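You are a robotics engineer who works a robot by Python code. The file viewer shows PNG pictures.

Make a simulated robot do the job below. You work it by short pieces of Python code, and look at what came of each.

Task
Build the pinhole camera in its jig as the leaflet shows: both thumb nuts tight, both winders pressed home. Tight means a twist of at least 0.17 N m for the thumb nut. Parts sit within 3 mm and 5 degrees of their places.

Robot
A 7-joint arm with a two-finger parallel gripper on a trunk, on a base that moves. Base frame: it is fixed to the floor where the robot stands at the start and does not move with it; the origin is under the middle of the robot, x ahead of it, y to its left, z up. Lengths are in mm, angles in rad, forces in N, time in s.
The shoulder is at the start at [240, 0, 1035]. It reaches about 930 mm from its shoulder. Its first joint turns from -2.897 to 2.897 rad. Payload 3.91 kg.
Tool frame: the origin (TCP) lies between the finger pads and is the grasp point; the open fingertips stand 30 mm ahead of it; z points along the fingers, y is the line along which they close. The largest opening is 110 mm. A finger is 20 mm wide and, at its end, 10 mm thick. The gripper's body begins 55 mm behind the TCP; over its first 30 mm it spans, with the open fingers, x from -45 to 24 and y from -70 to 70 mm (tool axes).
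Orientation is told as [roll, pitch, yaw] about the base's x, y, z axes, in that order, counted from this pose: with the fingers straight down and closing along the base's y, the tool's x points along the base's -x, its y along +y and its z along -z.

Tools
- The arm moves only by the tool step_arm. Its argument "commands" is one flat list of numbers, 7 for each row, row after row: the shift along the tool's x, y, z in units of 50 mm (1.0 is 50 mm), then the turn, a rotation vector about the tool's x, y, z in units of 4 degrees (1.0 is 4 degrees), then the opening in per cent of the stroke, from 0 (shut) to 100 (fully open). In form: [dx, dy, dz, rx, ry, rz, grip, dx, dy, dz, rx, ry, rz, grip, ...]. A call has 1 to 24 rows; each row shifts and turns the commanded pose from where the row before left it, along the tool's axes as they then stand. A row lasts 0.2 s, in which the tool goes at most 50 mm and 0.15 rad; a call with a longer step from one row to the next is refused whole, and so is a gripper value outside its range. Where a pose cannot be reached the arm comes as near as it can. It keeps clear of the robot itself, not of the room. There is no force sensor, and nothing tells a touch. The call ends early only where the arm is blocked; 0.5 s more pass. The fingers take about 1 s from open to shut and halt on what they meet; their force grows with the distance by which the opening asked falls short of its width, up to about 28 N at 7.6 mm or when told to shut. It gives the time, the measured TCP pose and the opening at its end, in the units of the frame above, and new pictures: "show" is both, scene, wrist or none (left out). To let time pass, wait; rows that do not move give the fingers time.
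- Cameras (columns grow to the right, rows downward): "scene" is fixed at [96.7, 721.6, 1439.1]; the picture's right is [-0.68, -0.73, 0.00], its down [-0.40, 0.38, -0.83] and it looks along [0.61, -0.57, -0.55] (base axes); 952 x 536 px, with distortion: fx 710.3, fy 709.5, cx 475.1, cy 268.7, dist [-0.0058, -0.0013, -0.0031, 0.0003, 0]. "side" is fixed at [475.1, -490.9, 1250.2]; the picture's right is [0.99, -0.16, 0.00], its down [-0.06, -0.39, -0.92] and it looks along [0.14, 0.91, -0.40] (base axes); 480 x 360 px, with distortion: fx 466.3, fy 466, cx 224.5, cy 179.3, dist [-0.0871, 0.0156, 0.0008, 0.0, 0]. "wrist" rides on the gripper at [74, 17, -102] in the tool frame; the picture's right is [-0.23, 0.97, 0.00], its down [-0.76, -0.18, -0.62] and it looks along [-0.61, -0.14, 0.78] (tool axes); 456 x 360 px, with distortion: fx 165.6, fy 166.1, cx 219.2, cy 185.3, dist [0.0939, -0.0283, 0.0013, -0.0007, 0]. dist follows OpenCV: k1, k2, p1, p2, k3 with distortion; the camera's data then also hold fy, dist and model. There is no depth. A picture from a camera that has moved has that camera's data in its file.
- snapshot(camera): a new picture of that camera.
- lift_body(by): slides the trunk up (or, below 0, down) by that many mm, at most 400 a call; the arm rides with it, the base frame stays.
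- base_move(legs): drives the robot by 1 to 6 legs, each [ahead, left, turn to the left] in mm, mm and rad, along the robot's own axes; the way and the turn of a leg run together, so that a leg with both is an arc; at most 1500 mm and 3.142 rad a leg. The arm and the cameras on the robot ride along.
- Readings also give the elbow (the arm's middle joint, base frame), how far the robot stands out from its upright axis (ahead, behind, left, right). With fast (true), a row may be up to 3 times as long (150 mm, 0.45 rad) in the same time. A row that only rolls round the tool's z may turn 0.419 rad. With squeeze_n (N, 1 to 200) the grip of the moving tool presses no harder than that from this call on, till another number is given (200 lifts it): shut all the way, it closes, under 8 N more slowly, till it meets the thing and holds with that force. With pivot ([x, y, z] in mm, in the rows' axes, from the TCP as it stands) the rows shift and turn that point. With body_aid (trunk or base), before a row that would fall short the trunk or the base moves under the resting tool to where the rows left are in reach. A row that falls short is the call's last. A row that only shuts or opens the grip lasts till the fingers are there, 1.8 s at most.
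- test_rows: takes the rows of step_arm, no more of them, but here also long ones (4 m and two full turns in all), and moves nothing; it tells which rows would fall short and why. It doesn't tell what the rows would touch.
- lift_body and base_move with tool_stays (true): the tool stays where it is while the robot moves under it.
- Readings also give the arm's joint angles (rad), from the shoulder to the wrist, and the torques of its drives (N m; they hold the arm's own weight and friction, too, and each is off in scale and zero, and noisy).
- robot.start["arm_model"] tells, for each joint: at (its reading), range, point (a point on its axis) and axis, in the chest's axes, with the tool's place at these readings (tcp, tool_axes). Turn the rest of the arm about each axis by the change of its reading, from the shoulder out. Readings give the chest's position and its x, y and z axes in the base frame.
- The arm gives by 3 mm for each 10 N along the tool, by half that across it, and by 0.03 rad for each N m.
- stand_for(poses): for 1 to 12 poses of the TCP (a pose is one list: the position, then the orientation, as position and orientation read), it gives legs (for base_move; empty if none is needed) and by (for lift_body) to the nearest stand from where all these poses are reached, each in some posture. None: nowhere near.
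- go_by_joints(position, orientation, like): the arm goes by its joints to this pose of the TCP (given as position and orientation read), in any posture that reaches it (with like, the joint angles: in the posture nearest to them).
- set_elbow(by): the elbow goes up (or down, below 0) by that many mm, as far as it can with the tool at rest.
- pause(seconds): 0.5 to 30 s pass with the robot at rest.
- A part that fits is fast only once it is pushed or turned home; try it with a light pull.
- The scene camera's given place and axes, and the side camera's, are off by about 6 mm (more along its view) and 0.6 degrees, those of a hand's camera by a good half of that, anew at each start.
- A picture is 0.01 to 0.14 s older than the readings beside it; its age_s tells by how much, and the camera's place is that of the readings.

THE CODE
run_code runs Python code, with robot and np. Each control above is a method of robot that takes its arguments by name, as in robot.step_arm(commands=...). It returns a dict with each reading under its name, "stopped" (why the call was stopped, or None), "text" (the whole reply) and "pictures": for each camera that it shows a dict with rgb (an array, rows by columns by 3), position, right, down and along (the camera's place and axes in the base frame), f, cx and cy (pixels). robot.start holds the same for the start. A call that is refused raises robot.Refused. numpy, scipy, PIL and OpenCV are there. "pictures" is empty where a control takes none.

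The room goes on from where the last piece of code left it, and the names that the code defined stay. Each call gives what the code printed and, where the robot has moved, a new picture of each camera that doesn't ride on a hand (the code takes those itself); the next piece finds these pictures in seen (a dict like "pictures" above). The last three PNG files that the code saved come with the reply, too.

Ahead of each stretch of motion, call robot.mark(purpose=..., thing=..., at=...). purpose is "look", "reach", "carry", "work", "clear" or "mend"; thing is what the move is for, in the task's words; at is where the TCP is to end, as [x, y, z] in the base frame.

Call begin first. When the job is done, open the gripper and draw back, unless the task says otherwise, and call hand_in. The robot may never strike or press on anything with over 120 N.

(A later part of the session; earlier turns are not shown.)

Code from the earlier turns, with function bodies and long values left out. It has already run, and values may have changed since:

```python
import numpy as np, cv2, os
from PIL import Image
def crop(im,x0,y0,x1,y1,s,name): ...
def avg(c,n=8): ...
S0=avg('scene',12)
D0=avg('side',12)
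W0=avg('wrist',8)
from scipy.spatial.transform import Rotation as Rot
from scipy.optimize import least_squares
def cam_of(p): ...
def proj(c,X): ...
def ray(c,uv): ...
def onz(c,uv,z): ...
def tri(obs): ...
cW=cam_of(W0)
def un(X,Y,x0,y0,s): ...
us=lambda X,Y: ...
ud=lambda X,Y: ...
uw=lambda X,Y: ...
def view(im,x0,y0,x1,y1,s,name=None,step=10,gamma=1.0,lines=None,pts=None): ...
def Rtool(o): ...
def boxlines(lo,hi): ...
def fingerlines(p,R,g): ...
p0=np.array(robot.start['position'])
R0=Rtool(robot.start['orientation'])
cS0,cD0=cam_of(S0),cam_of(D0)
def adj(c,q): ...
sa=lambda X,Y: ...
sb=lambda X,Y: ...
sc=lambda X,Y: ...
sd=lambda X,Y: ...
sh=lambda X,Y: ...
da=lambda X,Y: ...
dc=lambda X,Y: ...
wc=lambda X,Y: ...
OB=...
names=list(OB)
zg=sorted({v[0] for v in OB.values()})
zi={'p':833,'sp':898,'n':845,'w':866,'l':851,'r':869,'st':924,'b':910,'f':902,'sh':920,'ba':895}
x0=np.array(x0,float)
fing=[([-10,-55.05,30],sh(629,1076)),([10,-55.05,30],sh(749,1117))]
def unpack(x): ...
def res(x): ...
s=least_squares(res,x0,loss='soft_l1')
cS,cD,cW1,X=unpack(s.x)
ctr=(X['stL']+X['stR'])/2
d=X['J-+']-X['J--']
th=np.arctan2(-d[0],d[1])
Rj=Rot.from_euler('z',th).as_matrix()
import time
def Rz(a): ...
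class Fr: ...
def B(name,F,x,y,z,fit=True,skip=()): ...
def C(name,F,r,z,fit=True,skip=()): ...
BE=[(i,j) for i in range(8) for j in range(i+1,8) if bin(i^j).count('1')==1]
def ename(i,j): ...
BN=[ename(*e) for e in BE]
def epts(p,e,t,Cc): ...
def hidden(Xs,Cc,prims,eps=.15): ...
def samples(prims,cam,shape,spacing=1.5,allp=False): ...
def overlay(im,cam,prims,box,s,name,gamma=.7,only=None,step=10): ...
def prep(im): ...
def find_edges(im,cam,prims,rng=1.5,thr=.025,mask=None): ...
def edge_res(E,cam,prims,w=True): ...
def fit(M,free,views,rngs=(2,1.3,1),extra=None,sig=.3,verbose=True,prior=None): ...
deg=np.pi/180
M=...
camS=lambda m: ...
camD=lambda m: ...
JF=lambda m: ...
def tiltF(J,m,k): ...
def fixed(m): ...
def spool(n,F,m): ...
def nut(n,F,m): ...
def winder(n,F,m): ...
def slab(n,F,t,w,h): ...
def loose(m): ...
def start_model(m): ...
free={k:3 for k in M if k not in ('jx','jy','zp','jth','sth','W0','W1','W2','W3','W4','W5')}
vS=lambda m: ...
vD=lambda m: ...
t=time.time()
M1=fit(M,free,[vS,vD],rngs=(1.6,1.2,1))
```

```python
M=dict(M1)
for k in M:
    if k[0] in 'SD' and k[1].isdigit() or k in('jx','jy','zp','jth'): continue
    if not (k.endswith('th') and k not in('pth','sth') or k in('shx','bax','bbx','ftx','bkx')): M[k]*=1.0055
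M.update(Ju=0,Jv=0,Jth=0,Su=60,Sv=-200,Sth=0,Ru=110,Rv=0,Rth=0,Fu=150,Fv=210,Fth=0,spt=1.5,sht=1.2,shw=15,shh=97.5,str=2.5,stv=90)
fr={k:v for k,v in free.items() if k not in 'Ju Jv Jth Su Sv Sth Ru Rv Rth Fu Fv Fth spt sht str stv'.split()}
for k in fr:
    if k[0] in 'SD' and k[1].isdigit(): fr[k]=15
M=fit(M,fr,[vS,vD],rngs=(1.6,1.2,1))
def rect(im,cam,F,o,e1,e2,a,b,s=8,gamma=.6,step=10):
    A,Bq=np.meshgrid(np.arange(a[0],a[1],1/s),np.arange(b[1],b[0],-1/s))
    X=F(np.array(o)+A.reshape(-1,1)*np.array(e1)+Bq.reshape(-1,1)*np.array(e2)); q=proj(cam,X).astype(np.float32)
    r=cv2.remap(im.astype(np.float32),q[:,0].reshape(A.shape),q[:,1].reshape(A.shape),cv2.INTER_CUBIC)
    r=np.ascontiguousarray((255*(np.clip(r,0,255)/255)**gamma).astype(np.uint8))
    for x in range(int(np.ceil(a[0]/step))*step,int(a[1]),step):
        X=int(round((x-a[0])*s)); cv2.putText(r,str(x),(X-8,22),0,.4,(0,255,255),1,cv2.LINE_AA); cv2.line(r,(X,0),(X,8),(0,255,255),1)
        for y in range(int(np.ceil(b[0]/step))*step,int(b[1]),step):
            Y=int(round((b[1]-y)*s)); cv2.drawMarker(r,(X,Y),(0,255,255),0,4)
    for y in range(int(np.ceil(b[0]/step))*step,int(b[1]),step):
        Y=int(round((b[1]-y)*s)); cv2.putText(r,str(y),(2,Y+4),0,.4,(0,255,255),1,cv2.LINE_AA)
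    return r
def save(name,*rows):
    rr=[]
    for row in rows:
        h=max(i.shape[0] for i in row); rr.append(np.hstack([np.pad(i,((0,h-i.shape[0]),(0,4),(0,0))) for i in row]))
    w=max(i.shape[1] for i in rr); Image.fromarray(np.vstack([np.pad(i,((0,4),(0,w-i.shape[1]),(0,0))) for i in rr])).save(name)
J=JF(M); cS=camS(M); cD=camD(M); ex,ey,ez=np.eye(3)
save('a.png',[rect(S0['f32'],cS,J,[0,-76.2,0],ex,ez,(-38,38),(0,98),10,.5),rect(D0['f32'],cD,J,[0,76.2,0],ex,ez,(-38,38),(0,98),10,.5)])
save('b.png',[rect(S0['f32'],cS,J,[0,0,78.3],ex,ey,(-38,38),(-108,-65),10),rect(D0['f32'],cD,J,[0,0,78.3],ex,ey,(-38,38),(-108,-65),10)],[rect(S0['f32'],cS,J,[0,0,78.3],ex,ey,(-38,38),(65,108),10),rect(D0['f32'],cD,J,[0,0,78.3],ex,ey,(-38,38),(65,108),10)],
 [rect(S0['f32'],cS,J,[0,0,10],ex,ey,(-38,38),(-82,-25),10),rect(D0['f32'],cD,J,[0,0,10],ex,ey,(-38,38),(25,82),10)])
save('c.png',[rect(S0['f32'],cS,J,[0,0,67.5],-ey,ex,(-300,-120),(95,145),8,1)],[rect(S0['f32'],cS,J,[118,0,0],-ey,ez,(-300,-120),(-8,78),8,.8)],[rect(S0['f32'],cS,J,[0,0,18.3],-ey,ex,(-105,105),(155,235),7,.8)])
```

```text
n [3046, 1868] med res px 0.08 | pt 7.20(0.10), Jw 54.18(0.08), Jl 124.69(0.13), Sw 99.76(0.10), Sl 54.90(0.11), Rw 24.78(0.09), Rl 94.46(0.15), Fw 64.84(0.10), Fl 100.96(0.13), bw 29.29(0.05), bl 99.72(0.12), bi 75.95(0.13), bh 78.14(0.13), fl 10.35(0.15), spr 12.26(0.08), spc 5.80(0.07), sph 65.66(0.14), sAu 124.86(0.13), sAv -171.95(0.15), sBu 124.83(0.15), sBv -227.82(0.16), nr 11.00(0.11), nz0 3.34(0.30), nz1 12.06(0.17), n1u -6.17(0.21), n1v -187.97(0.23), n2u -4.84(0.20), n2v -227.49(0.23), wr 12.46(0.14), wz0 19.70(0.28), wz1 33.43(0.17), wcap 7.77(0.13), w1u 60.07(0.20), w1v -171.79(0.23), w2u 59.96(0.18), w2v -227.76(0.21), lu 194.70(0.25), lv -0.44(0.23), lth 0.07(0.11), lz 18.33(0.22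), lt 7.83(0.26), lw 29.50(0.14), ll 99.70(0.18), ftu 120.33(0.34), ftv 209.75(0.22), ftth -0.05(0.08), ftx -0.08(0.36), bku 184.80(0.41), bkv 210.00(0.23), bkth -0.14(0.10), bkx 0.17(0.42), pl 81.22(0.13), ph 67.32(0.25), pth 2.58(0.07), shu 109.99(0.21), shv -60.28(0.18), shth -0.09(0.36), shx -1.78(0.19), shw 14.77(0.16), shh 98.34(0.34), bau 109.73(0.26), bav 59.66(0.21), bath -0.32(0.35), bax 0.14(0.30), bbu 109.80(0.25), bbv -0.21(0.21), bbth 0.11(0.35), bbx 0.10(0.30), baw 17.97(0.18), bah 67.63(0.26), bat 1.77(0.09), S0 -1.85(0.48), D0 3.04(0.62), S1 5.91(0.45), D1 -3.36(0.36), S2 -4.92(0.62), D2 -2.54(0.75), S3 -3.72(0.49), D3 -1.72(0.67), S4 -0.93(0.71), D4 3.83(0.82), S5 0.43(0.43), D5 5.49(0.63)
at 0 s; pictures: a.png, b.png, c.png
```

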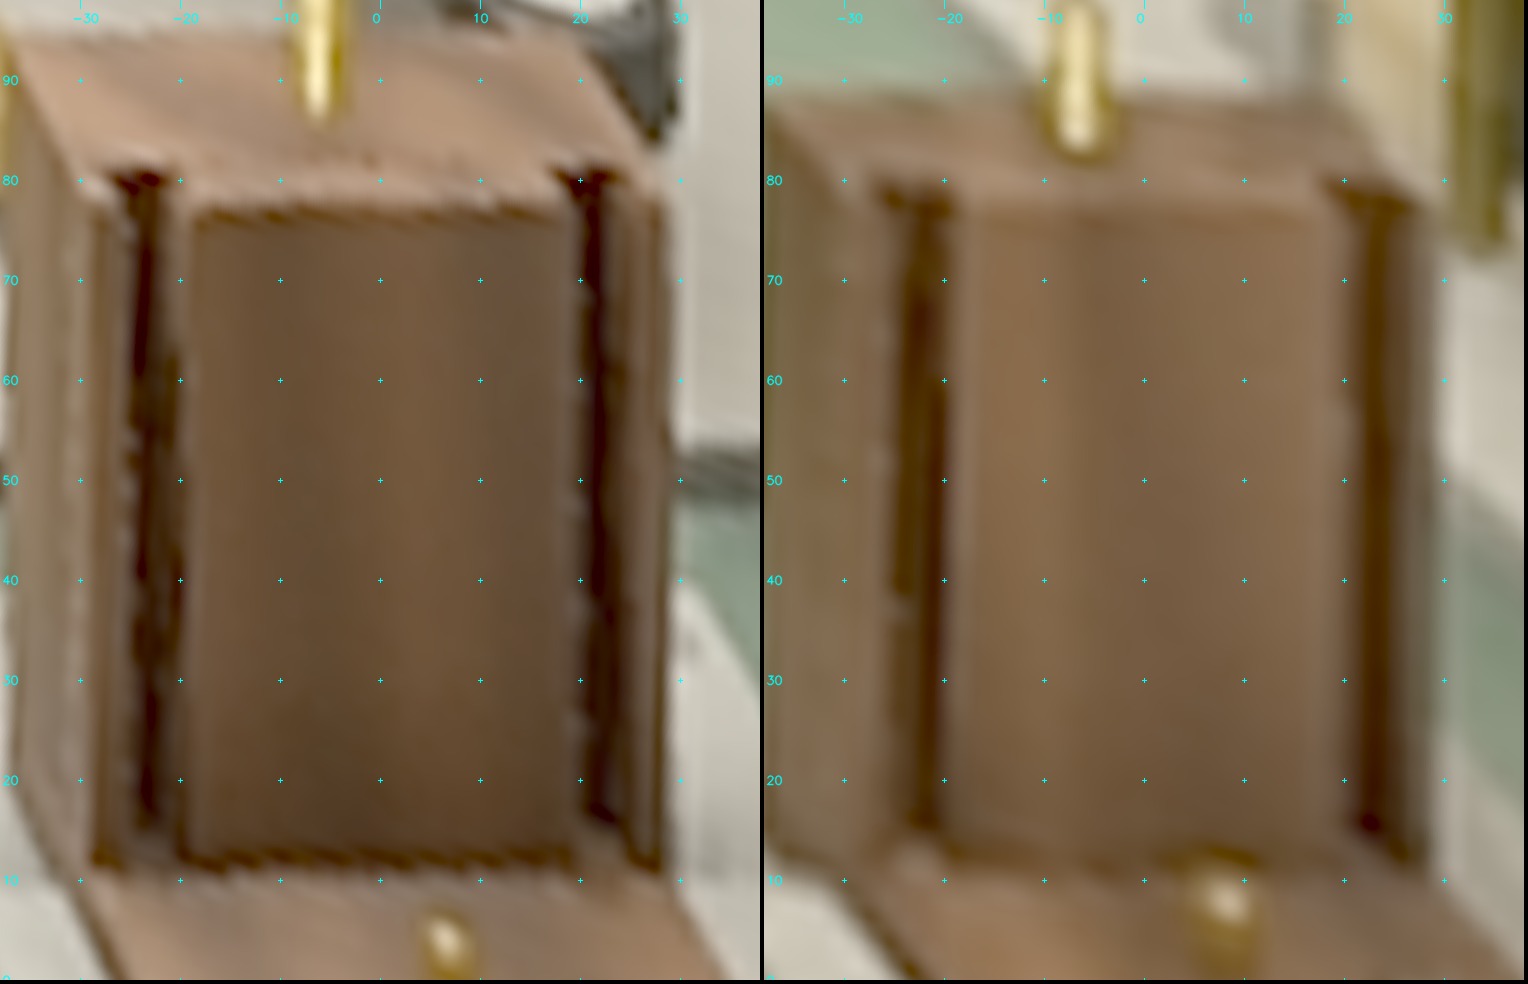

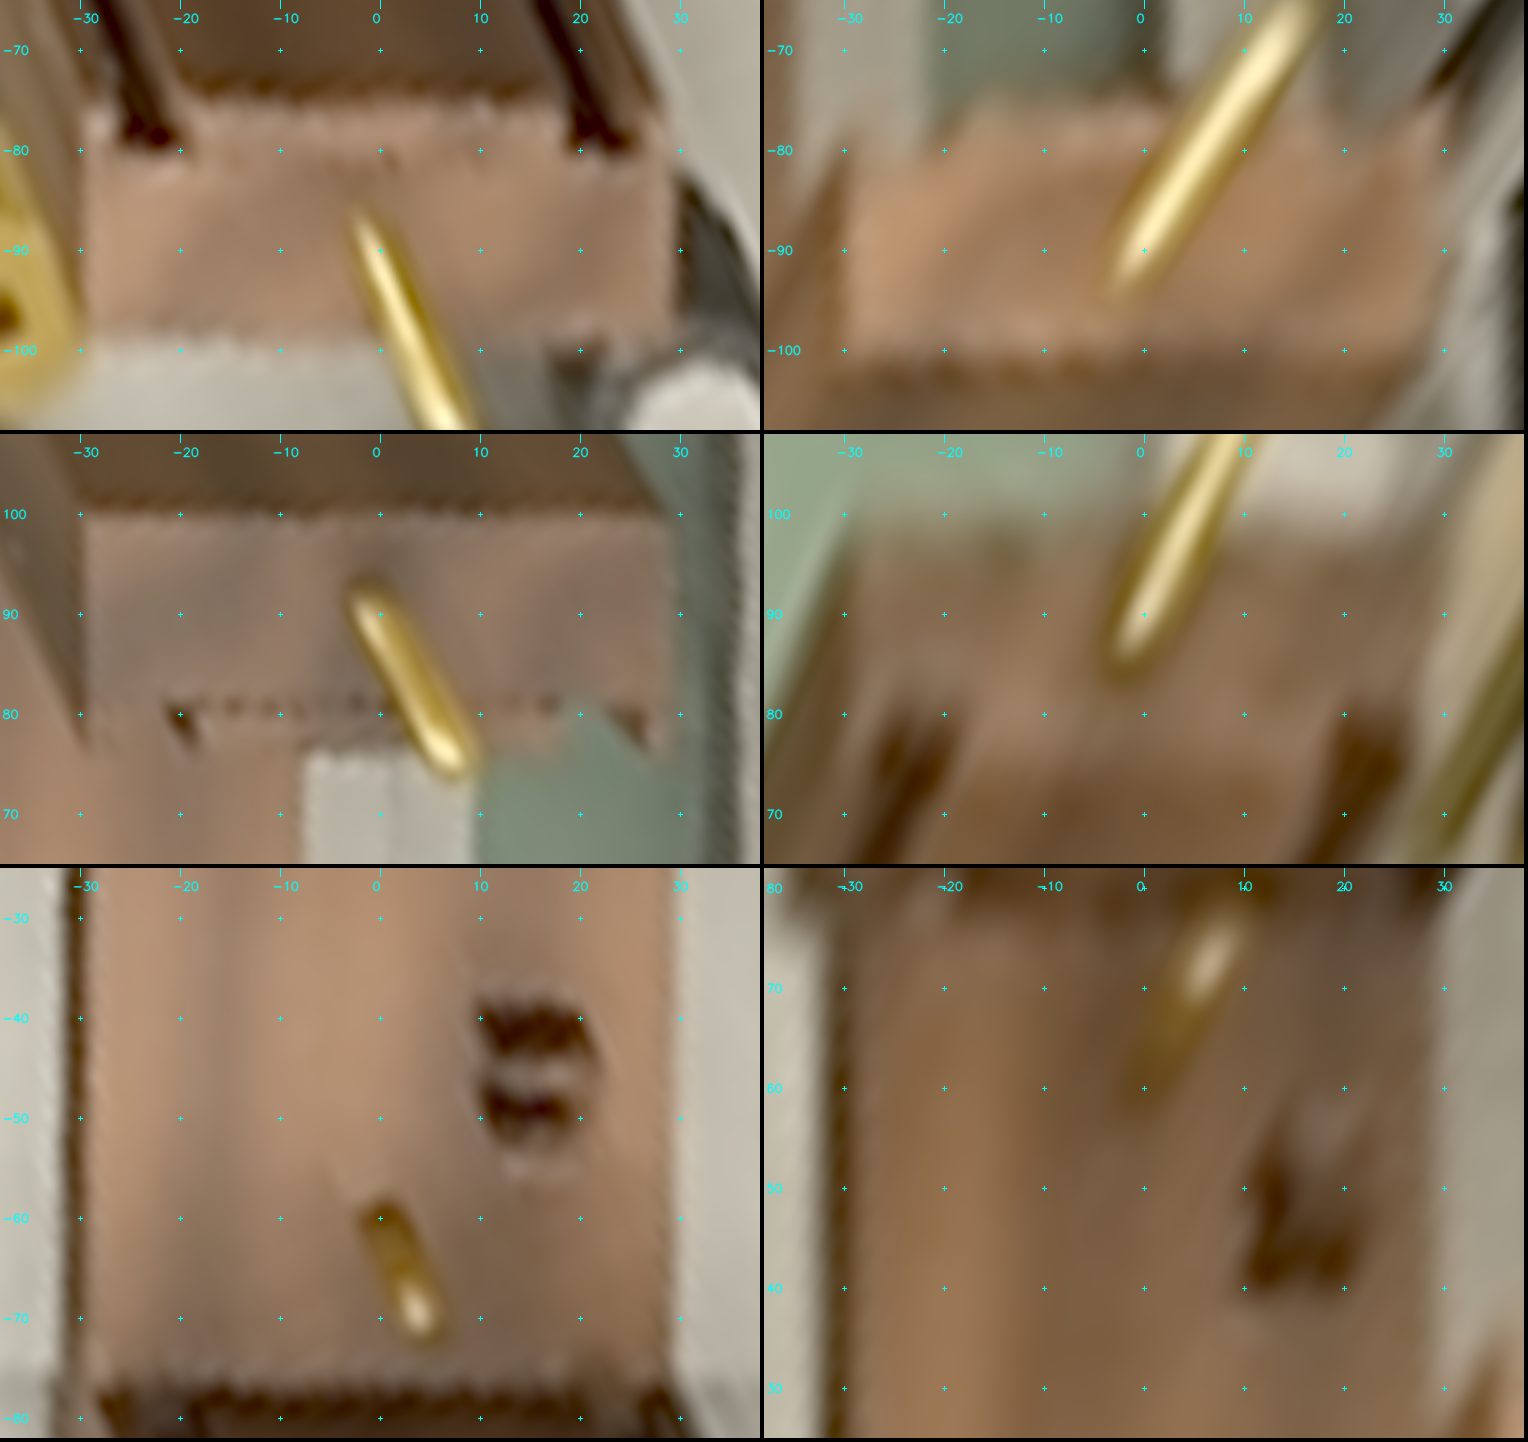

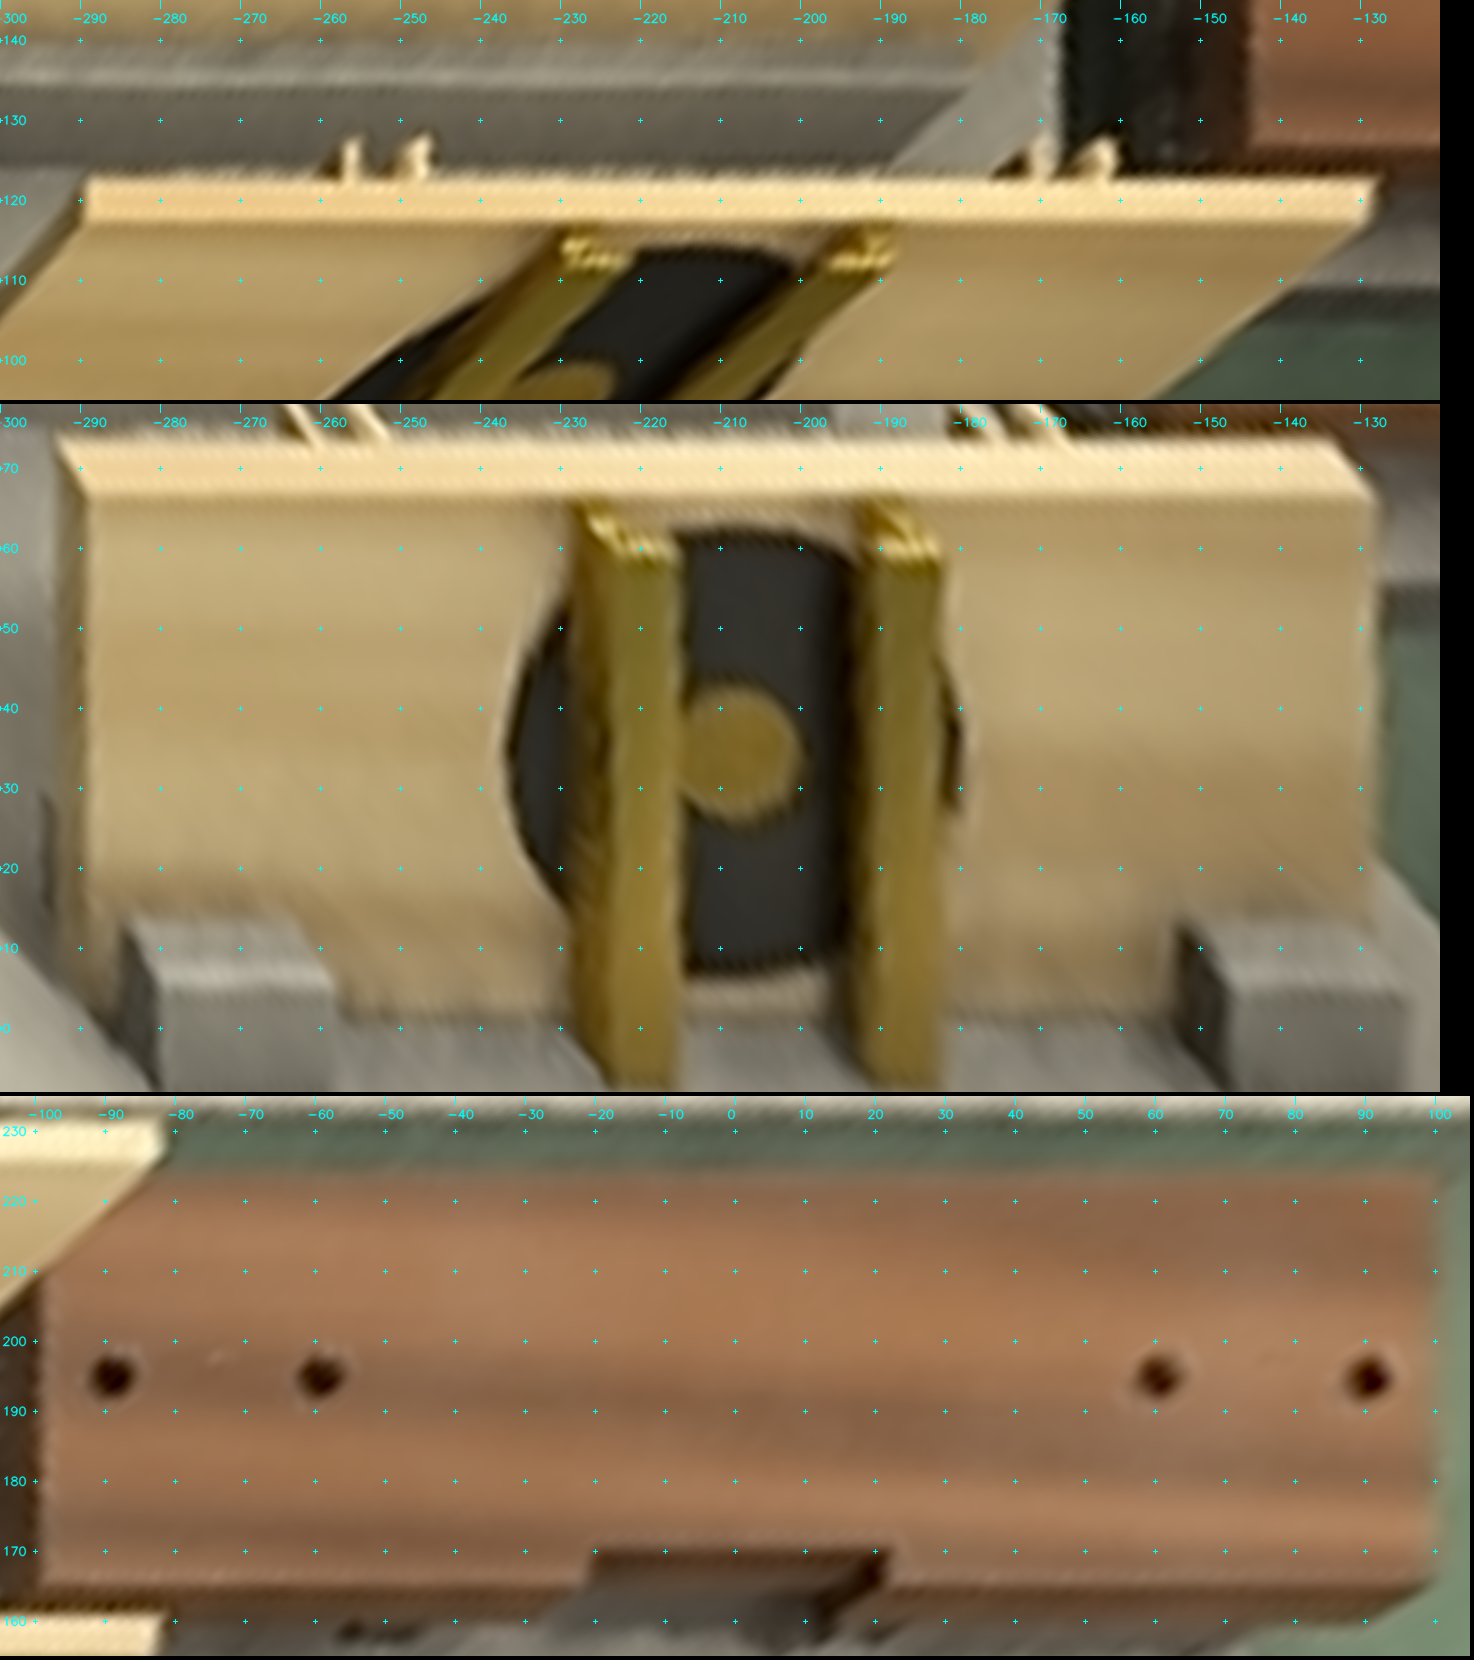

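```python
M=dict(M1); k_=1.0055
for k in M:
    if k[0] in 'SD' and k[1].isdigit() or k in('jx','jy','zp','jth'): continue
    if not (k.endswith('th') and k not in('pth','sth') or k in('shx','bax','bbx','ftx','bkx')): M[k]*=k_
o=JF(M).t
for nm,c0,cf in (('S',cS0,camS),('D',cD0,camD)):
    Cn=o+(cf(M1)['C']-o)*k_-c0['C']
    for i in range(3): M[nm+str(i)]=Cn[i]
M.update(Ju=0,Jv=0,Jth=0,Su=60,Sv=-200,Sth=0,Ru=110,Rv=0,Rth=0,Fu=150,Fv=210,Fth=0,spt=1.5,sht=1.2,shw=15,shh=97.5,str=2.5,stv=90,spr=12.4)
M=fit(M,fr,[vS,vD],rngs=(1,1,.8))
# leaflet corners
J=JF(M); cS=camS(M); cD=camD(M)
ul=lambda X,Y:un(X,Y,55,70,4); dl=lambda X,Y:un(X,Y,270,45,7)
for n,a,b in (('TL',ul(30,497),dl(391,55)),('BR',ul(1390,724),dl(945,1385)),('BL',ul(643,1390),dl(15,845))):
    X,e=tri([(cS,a),(cD,b)]); print(n,J.inv(X).round(1),e)
print('edge',J.inv(onz(cS,sa(1200,1240),820)).round(1))
# hand points
Ht=Fr(R0,p0)
for n,uv in (('near bottom',sh(414,742)),('near top',sh(436,570)),('far-x top',sh(122,490)),('other end top',sh(955,378))):
    v=ray(cS,uv); o_=Ht.inv(cS['C']); d_=v@R0
    print(n,[(o_+d_*(z-o_[2])/d_[2]).round(1) for z in (-55,-75,-80)])
```

```text
n [3051, 1812] med res px 0.07 | pt 7.17(0.10), Jw 54.33(0.08), Jl 125.04(0.13), Sw 99.89(0.10), Sl 55.03(0.11), Rw 24.79(0.09), Rl 94.99(0.13), Fw 64.92(0.10), Fl 99.89(0.11), bw 29.36(0.05), bl 99.92(0.12), bi 76.07(0.13), bh 78.26(0.13), fl 10.29(0.15), spr 12.33(0.08), spc 5.81(0.07), sph 65.69(0.14), sAu 125.18(0.13), sAv -171.92(0.15), sBu 125.12(0.15), sBv -227.90(0.16), nr 11.00(0.11), nz0 3.53(0.30), nz1 12.17(0.17), n1u -6.28(0.21), n1v -188.14(0.23), n2u -4.96(0.20), n2v -227.77(0.23), wr 12.48(0.14), wz0 19.69(0.28), wz1 33.47(0.17), wcap 7.80(0.14), w1u 60.20(0.20), w1v -171.87(0.23), w2u 60.09(0.18), w2v -227.91(0.21), lu 195.09(0.25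), lv -0.02(0.23), lth 0.10(0.11), lz 18.19(0.22), lt 7.80(0.27), lw 29.55(0.14), ll 99.93(0.18), ftu 120.31(0.30), ftv 209.78(0.20), ftth 0.03(0.08), ftx 0.05(0.28), bku 185.03(0.35), bkv 209.98(0.19), bkth -0.01(0.09), bkx 0.15(0.33), pl 80.61(0.11), ph 67.50(0.23), pth 2.55(0.06), shu 110.09(0.21), shv -59.96(0.17), shth -0.36(0.36), shx -1.67(0.19), shw 14.64(0.15), shh 98.41(0.35), bau 110.04(0.26), bav 59.98(0.21), bath -0.33(0.36), bax 0.12(0.30), bbu 109.97(0.26), bbv 0.09(0.21), bbth 0.07(0.36), bbx 0.22(0.30), baw 17.90(0.18), bah 67.65(0.26), bat 1.82(0.10), S0 -2.74(0.47), D0 2.57(0.63), S1 7.21(0.44), D1 -4.08(0.36), S2 -2.24(0.61), D2 -2.12(0.75), S3 -3.88(0.48), D3 -1.76(0.69), S4 0.96(0.70), D4 3.44(0.81), S5 1.21(0.42), D5 5.24(0.64)
TL [402.  229.8 258.5] [array([0.11, 0.26]), array([ 0.06, -0.11])]
BR [ 253.2 -191.    -2.1] [array([0.03, 0.05]), array([ 0.04, -0.04])]
BL [256.2 228.8  -5.1] [array([-0.43, -0.63]), array([-0.25,  0.28])]
edge [-98.3  41.   -7.2]
near bottom [array([ 20.6,  51.3, -55. ]), array([ 51.6,  96.9, -75. ]), array([ 59.3, 108.3, -80. ])]
near top [array([-14.3,   0. , -55. ]), array([ 20.1,  50.6, -75. ]), array([ 28.7,  63.2, -80. ])]
far-x top [array([-61.6,   4.3, -55. ]), array([-22.6,  54.5, -75. ]), array([-12.8,  67. , -80. ])]
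other end top [array([ -14.3, -119.9,  -55. ]), array([ 20.1, -57.6, -75. ]), array([ 28.7, -42.1, -80. ])]
at 0 s; pictures: none, as the robot has not moved
```

```python
for i in range(6): M['T%d'%i]=0.
def TF(m):
    o=JF(m).t; R=Rot.from_rotvec(np.array([m['T3'],m['T4'],m['T5']])*1e-3).as_matrix()
    return Fr(R,o-R@o+np.array([m['T0'],m['T1'],m['T2']]))
DOWN=np.diag([-1.,1,-1])
def to_robot(q,yaw,tilt=(0,0)):
    """q: fingertip centre in the jig frame, yaw (deg) against the jig, tilt (deg) about jig u, v"""
    J=JF(M);T=TF(M); Rv=J.R@Rot.from_rotvec([tilt[0]*deg,tilt[1]*deg,0]).as_matrix()@Rz(yaw*deg)@DOWN
    return T.inv(J(q)-Rv[:,2]*30),T.R.T@Rv
def to_jig(p,R,m=None):
    m=m or M; J=JF(m);T=TF(m); Rj_=J.R.T@T.R@R; q=J.inv(T(p+R[:,2]*30)); z=Rj_[:,2]
    A=Rj_@DOWN; yaw=np.degrees(np.arctan2(A[1,0]-A[0,1],A[0,0]+A[1,1]))
    return np.r_[q,yaw,np.degrees(z[1]),np.degrees(-z[0])]
cmd=dict(p=p0.copy(),R=Rtool([0,0,0]),g=110.); cur=np.r_[to_jig(cmd['p'],cmd['R']),110.]  # u v z yaw tu tv gap
last=robot.start; LOG=[]
def plan(wps,start=None,acc=14.):
    """wps: dicts with u,v,z,yaw,tu,tv,g (absent: kept), s (mm a row), r (corner radius)"""
    st=np.array(cur if start is None else start,float); P=[st];sp=[];rad=[]
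    for w in wps:
        x=P[-1].copy()
        for i,k in enumerate(('u','v','z','yaw','tu','tv','g')):
            if k in w: x[i]=w[k]
        P.append(x); sp.append(w.get('s',46)); rad.append(w.get('r',20))
    P=np.array(P); pure=np.abs(P[:,:3]-P[0,:3]).max()<1e-9
    dist=lambda d:np.maximum(np.linalg.norm(d[...,:3],axis=-1),np.linalg.norm(d[...,3:6],axis=-1)*46/8.)
    D=[];V=[]; a=P[0]
    for i in range(1,len(P)):
        b=P[i]
        if i<len(P)-1:
            l1=dist(P[i]-P[i-1]); l2=dist(P[i+1]-P[i]); f1=min(rad[i-1]/max(l1,1e-6),.5); f2=min(rad[i-1]/max(l2,1e-6),.5)
            b=P[i]+(P[i-1]-P[i])*f1; c=P[i]+(P[i+1]-P[i])*f2
        t=np.linspace(0,1,200,endpoint=False)[:,None]; D.append(a+(b-a)*t); V.append(np.full(200,sp[i-1]))
        if i<len(P)-1:
            t=np.linspace(0,1,60,endpoint=False)[:,None]; D.append((1-t)**2*b+2*t*(1-t)*P[i]+t*t*c)
            e1=(P[i]-P[i-1])[:3];e2=(P[i+1]-P[i])[:3]; ang=np.arccos(np.clip(e1@e2/max(np.linalg.norm(e1)*np.linalg.norm(e2),1e-9),-1,1))
            vc=max(6,np.sqrt(acc*1.5*max(f1*l1,1)/max(np.tan(ang/2),.05)))
            V.append(np.minimum(np.linspace(sp[i-1],sp[i],60),vc)); a=c
    D=np.vstack(D+[P[-1:]]); V=np.concatenate(V+[[sp[-1]]]).astype(float); ds=np.maximum(dist(np.diff(D,axis=0)),1e-7)
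    V[0]=min(V[0],2);V[-1]=min(V[-1],1.)
    for i in range(1,len(V)): V[i]=min(V[i],np.sqrt(V[i-1]**2+2*acc*ds[i-1]))
    for i in range(len(V)-2,-1,-1): V[i]=min(V[i],np.sqrt(V[i+1]**2+2*acc*ds[i]))
    T=np.r_[0,np.cumsum(ds/(.5*(V[1:]+V[:-1])))]; n=max(1,int(np.ceil(T[-1]))); tt=np.arange(1,n+1)/n*T[-1]
    return np.stack([np.interp(tt,T,D[:,k]) for k in range(7)],1)
def rows_of(path):
    p,R=cmd['p'].copy(),cmd['R'].copy(); rows=[]
    for x in path:
        p2,R2=to_robot(x[:3],x[3],x[4:6]); rows.append(np.r_[R.T@(p2-p)/50,Rot.from_matrix(R.T@R2).as_rotvec()/(4*deg),np.clip(x[6]/1.1,0,100)]); p,R=p2,R2
    return np.array(rows),p,R
def report(r):
    q=to_jig(np.array(r['position']),Rtool(r['orientation']))
    print('t',r['clock'],'read',q.round(2),'err',(q-cur[:6]+np.array([0,0,0,180,0,0]))%np.array([1e9,1e9,1e9,360,1e9,1e9])*0+np.round(np.r_[(q-cur[:6])[:3],((q[3]-cur[3]+180)%360)-180,(q-cur[:6])[4:]],2),'gap',r['finger_gap'],'stop',r['stopped']); print('  q',r['joint angles'],'tq',r['joint torques'],'elbow',r['elbow'],'chest',r['chest position'][2])
def run(path,quiet=False,**kw):
    global cur,last
    for i in range(0,len(path),24):
        rows,p,R=rows_of(path[i:i+24])
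        r=robot.step_arm(commands=[float(x) for x in rows.ravel()],**kw); last=r
        cmd.update(p=p,R=R); cur=path[i:i+24][-1].copy(); LOG.append((cur.copy(),p,R,{k:v for k,v in r.items() if k!='pictures'}))
        if r['stopped']: print(r['text']); break
    if not quiet: report(r)
    return r
def test(path):
    rows,_,_=rows_of(path); print(len(rows),'rows',[robot.test_rows(commands=[float(x) for x in rows[:24].ravel()])['text']])
def mark(purpose,thing,path):
    x=path[-1]; robot.mark(purpose=purpose,thing=thing,at=[round(float(a),1) for a in to_robot(x[:3],x[3],x[4:6])[0]])
np.set_printoptions(suppress=True,linewidth=170)
print(cur.round(1))
pa=plan([dict(u=125.2,v=-171.9,z=150,yaw=-90,tu=0,tv=0,g=46,r=50),dict(z=88)])
print(pa.round(1)); test(pa)
for nm,q,yaw in (('back',[185,210,50],-90),('back up',[185,210,150],-90),('nut',[0,90,90],0),('baffle',[0,43,60],-180),('lid',[195,35,10],-90)):
    p,R=to_robot(q,yaw); o=Rot.from_matrix(R@DOWN).as_euler('xyz'); print(nm,robot.stand_for(poses=[[*map(float,p),*map(float,o)]])['text'])
```

```text
[-155.3   28.2  319.3  -20.1    0.    -0.   110. ]
[[-149.7   24.2  315.9  -21.5    0.     0.   108.7]
 [-135.6   14.2  307.5  -25.     0.     0.   105.5]
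 [-113.1   -1.9  293.8  -30.6    0.     0.   100.4]
 [ -83.7  -22.9  276.1  -37.9    0.     0.    93.7]
 [ -53.7  -44.3  258.   -45.4    0.     0.    86.8]
 [ -23.8  -65.6  239.9  -52.9    0.     0.    80. ]
 [   6.2  -87.   221.8  -60.3    0.     0.    73.2]
 [  36.1 -108.4  203.8  -67.8    0.     0.    66.3]
 [  66.1 -129.7  185.7  -75.3    0.     0.    59.5]
 [  94.9 -150.3  168.1  -82.4    0.     0.    52.9]
 [ 118.7 -167.2  144.   -88.4    0.     0.    47.5]
 [ 125.2 -171.9  114.3  -90.     0.     0.    46. ]
 [ 125.2 -171.9   95.   -90.     0.     0.    46. ]
 [ 125.2 -171.9   88.   -90.     0.     0.    46. ]]
14 rows ['every row is in reach']
back legs: [[75.0, 75.0, 0.0]]
by: 0.0
back up legs: [[75.0, 75.0, 0.0]]
by: 100.0
nut legs: []
by: 0.0
baffle legs: []
by: 0.0
lid legs: [[75.0, 0.0, 0.0]]
by: 0.0
at 0 s; pictures: scene, side
```

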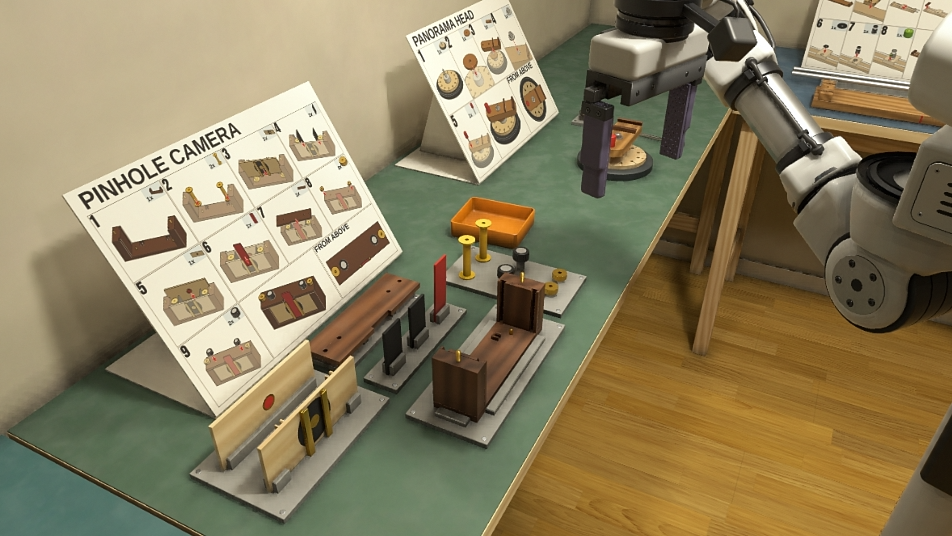

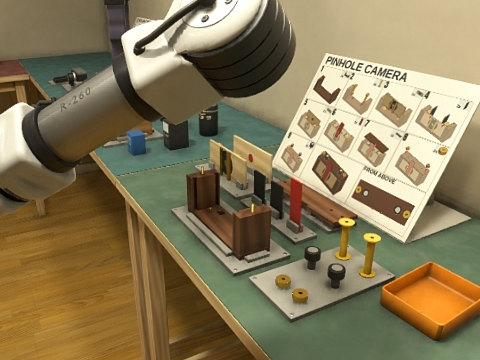

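```python
def tp(*poses):
    rows,_,_=rows_of(np.array([[*p,0,0,50] for p in poses],float)); return robot.test_rows(commands=[float(x) for x in rows.ravel()])['text']
for ps in ([(125,-172,90,-90),(0,60,100,-90),(185,210,100,-90),(185,210,45,-90)],[(125,-172,90,-90),(0,60,100,-90),(185,210,45,-90),(185,210,80,-90),(140,160,135,-90)],[(125,-172,90,-90),(0,60,100,-90),(120,210,45,-90),(120,210,140,-90)],[(125,-172,90,-90),(195,35,8,-90),(195,35,110,-90)],[(125,-172,90,-90),(185,210,130,-90)]):
    print(ps[-1],tp(*ps))
def pose(q,yaw):
    p,R=to_robot(q,yaw); return [*map(float,p),*map(float,Rot.from_matrix(R@DOWN).as_euler('xyz'))]
allp=[pose(q,y) for q,y in (([185,210,45],-90),([185,210,90],-90),([120,210,130],-90),([195,35,8],-90),([125,-228,55],-90),([-5,-228,3],-90),([0,90,90],0),([0,-90,90],-180),([-23,0,150],-90),([0,43,60],-180))]
print(robot.stand_for(poses=allp)['text'])
am=robot.start['arm_model']
def fk(q,chest):
    R=np.eye(3);t=np.zeros(3);pts=[]
    for i in range(7):
        a=np.array(am['axis'][i]);a=a/np.linalg.norm(a);p=np.array(am['point'][i]); pts.append(R@p+t+chest)
        Ri=Rot.from_rotvec(a*(q[i]-am['at'][i])).as_matrix(); t=R@(p-Ri@p)+t; R=R@Ri
    return R@np.array(am['tcp'])+t+chest,R@np.array(am['tool_axes']).T,np.array(pts)
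for q4 in (0.035,0.3,0.6,1.0):
    q=list(am['at']);q[3]=q4; P_=fk(q,np.zeros(3))[2]; print(q4,np.linalg.norm(P_[5]-P_[1]))
for q in ([185,210,45],[185,210,90],[120,210,130],[195,35,8]):
    p,_=to_robot(q,-90); print(q,np.linalg.norm(p+[0,0,205]-np.array([240,0,1035])))
```

```text
(185, 210, 45, -90) every row is in reach
(140, 160, 135, -90) every row is in reach
(120, 210, 140, -90) every row is in reach
(195, 35, 110, -90) every row is in reach
(185, 210, 130, -90) every row is in reach
legs: [[75.0, 75.0, 0.0]]
by: 0.0
0.035 721.2127563057709
0.3 722.5459458221538
0.6 708.7766716914259
1.0 665.762115296004
[185, 210, 45] 673.9344124264925
[185, 210, 90] 680.228338319304
[120, 210, 130] 633.0214724766171
[195, 35, 8] 619.8115739688839
at 0 s; pictures: scene, side
```

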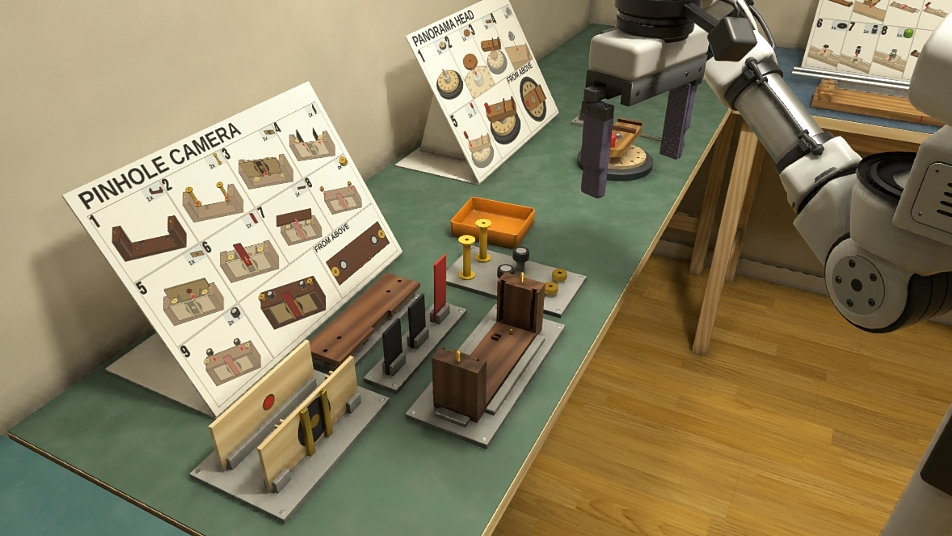

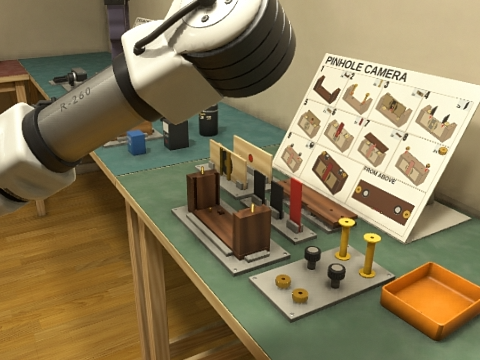

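```python
VW=[]
def grab(tag,n=6):
    v=dict(tag=tag,S=avg('scene',n)['f32'],D=avg('side',n)['f32'],rd={k:x for k,x in last.items() if k!='pictures'},cur=cur.copy(),cmd=dict(cmd))
    w=avg('wrist',n); v['W']=w['f32']; v['cw']=cam_of(w); VW.append(v); return v
VW.append(dict(tag='start',S=S0['f32'],D=D0['f32'],W=W0['f32'],cw=cam_of(W0),rd={k:x for k,x in robot.start.items() if k!='pictures'},cur=cur.copy(),cmd=dict(cmd)))
mark('reach','spool',pa); r=run(pa); v=grab('hovA')
for v_ in VW:
    p=np.array(v_['rd']['position']);R=Rtool(v_['rd']['orientation']); print(((v_['cw']['C']-p)@R).round(2),(v_['cw']['R']@R).round(4).ravel())
view(v['W'],0,0,456,360,3,'w.png',step=20,gamma=.8)
```

```text
t 3.5 read [ 124.89 -174.46   89.4   -89.94   -0.06   -0.06] err [-0.31 -2.56  1.4   0.06 -0.06 -0.06] gap 46.1 stop None
  q [0.6, 1.74, -1.438, 1.602, -1.398, 1.695, -0.897] tq [-0.65, 12.56, 9.52, -1.42, -0.07, 0.1, -0.03] elbow [549.8, -169.4, 1101.3] chest 1034.9
[  73.7    18.3  -102.72] [-0.2266  0.974  -0.0019 -0.7612 -0.1783 -0.6235 -0.6076 -0.1399  0.7818]
[  75.32   20.12 -101.36] [-0.2291  0.9734  0.0002 -0.7605 -0.1789 -0.6242 -0.6076 -0.1431  0.7812]
at 3 s; pictures: scene, side, w.png
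```

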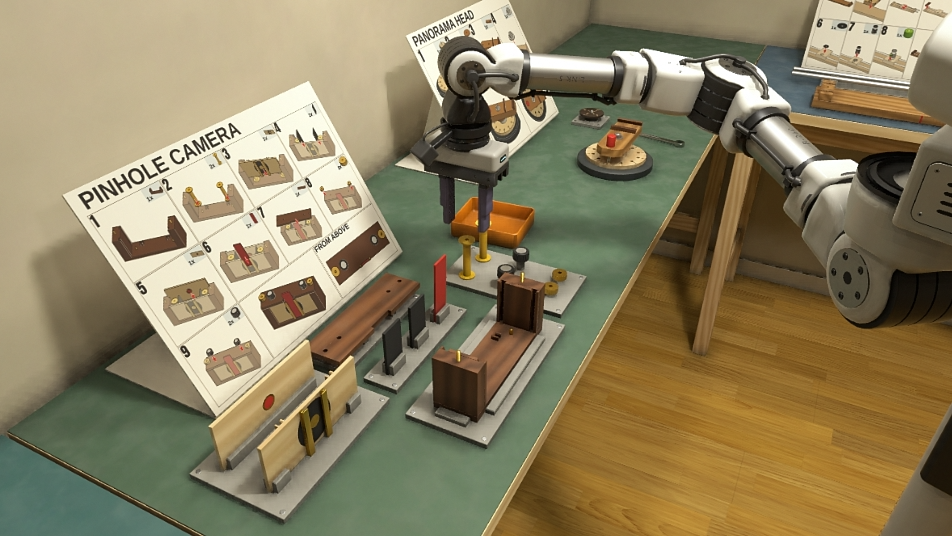

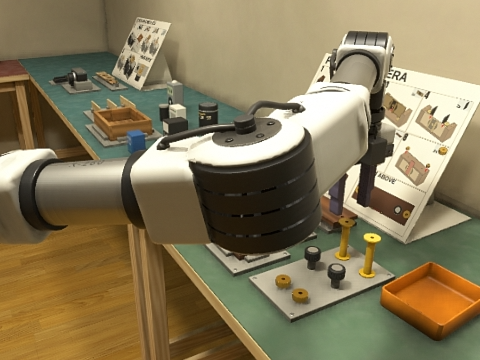

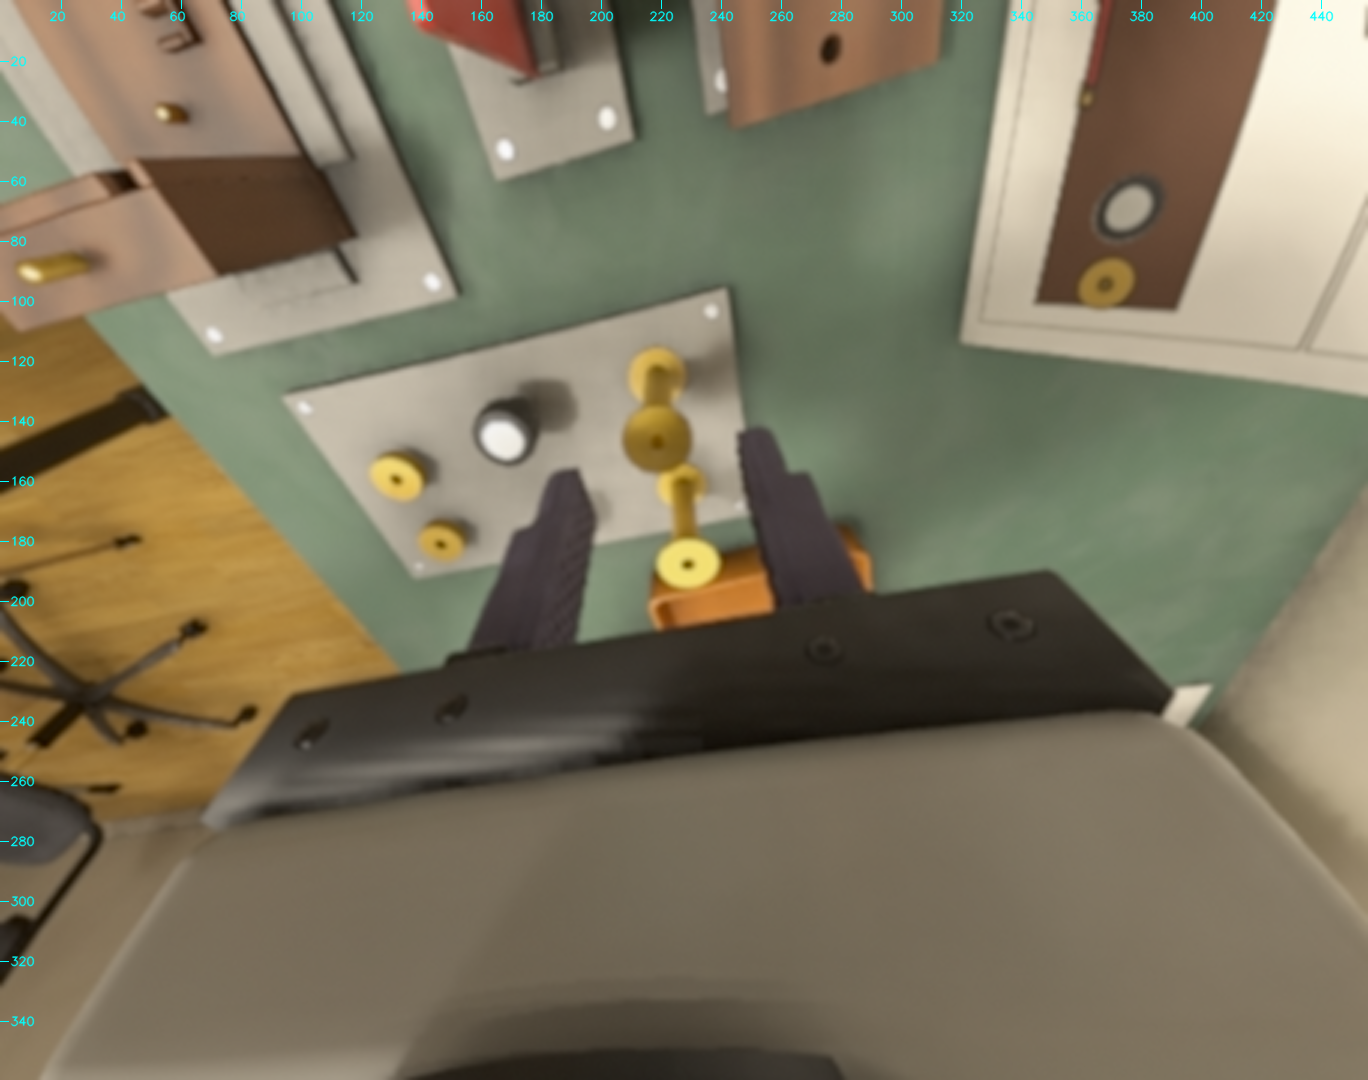

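```python
M.update(fw=9.5,ft=8,fz=8,fw2=10,ft2=15,fe=30,fg=0,hx=21,hy=54,hz0=-55,hz1=-75)
def hand(H,g,m,fit=True):
    P=[]; g=g+m['fg']
    for s_,k in ((1,'p'),(-1,'m')):
        P.append(B('tip'+k,H,(-m['fw'],m['fw']),(s_*g/2,s_*(g/2+m['ft'])),(m['fz'],m['fe']),fit,skip=('+.-','-.-','.+-','.--')))
        P.append(B('fin'+k,H,(-m['fw'],m['fw']),(s_*g/2,s_*(g/2+m['ft2'])),(-55,m['fz']),fit,skip=('+.-','-.-','.+-','.--','+.+','-.+','.++','.-+')))
    P.append(B('rail',H,(-m['hx'],m['hx']),(-m['hy'],m['hy']),(m['hz1'],m['hz0']),fit))
    P.append(B('hous',H,(-24,24),(-56,56),(-105,m['hz1']),False))
    P.append(C('flan',H,36,(-260,-105),False))
    P.append(B('wcam',H,(60,105),(0,40),(-140,-103),False))
    return P
def Hread(v,m): 
    T=TF(m); return Fr(T.R@Rtool(v['rd']['orientation']),T(np.array(v['rd']['position'])))
def Hcmd(v,m):
    T=TF(m); return Fr(T.R@v['cmd']['R'],T(v['cmd']['p']))
CW_R=np.array([[-0.2275,0.9738,0],[-0.761,-0.178,-0.624],[-0.6076,-0.142,0.7815]]); U,_,Vt=np.linalg.svd(CW_R); CW_R=U@Vt
def camW(H,m):
    c=dict(cW); c['C']=H(np.array([74,17,-102.])+[m['W0'],m['W1'],m['W2']]); c['R']=CW_R@Rot.from_rotvec(np.array([m['W3'],m['W4'],m['W5']])*1e-3).as_matrix().T@H.R.T; return c
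H=Hcmd(v,M)
pr=start_model(M)+hand(H,46.1,M)
overlay(v['S'],camS(M),pr,(405,110,525,290),8,'a.png')
overlay(v['D'],camD(M),pr,(310,130,410,290),8,'b.png')
overlay(v['W'],camW(H,M),pr[:-3],(0,0,400,290),4,'c.png',step=20)
p,R,_=fk(v['rd']['joint angles'],np.array(v['rd']['chest position'])); print(to_jig(p,R).round(2))
print(v['rd']['text'])
```

```text
[ 125.87 -173.19   89.16  -90.03   -0.04   -0.13]
clock: 3.5
position: [766.6, 113.9, 946.6]
orientation: [0.001, -0.001, -1.219]
finger_gap: 46.1
joint angles: [0.6, 1.74, -1.438, 1.602, -1.398, 1.695, -0.897]
joint torques: [-0.65, 12.56, 9.52, -1.42, -0.07, 0.1, -0.03]
elbow: [549.8, -169.4, 1101.3]
joints allow a turn about the tool's z of: [4.014, -2.094]
trunk travel left (down, up): [-550.0, 132.0]
robot x, y, heading: [-1.7, 1.2, -0.002]
stands out: [828.0, 340.0, 340.0, 340.0]
chest position: [139.7, 0.0, 1034.9]
chest axes: [[1.0, 0.0, 0.0], [0.0, 1.0, 0.0], [0.0, 0.0, 1.0]]
at 3 s; pictures: a.png, b.png, c.png
```

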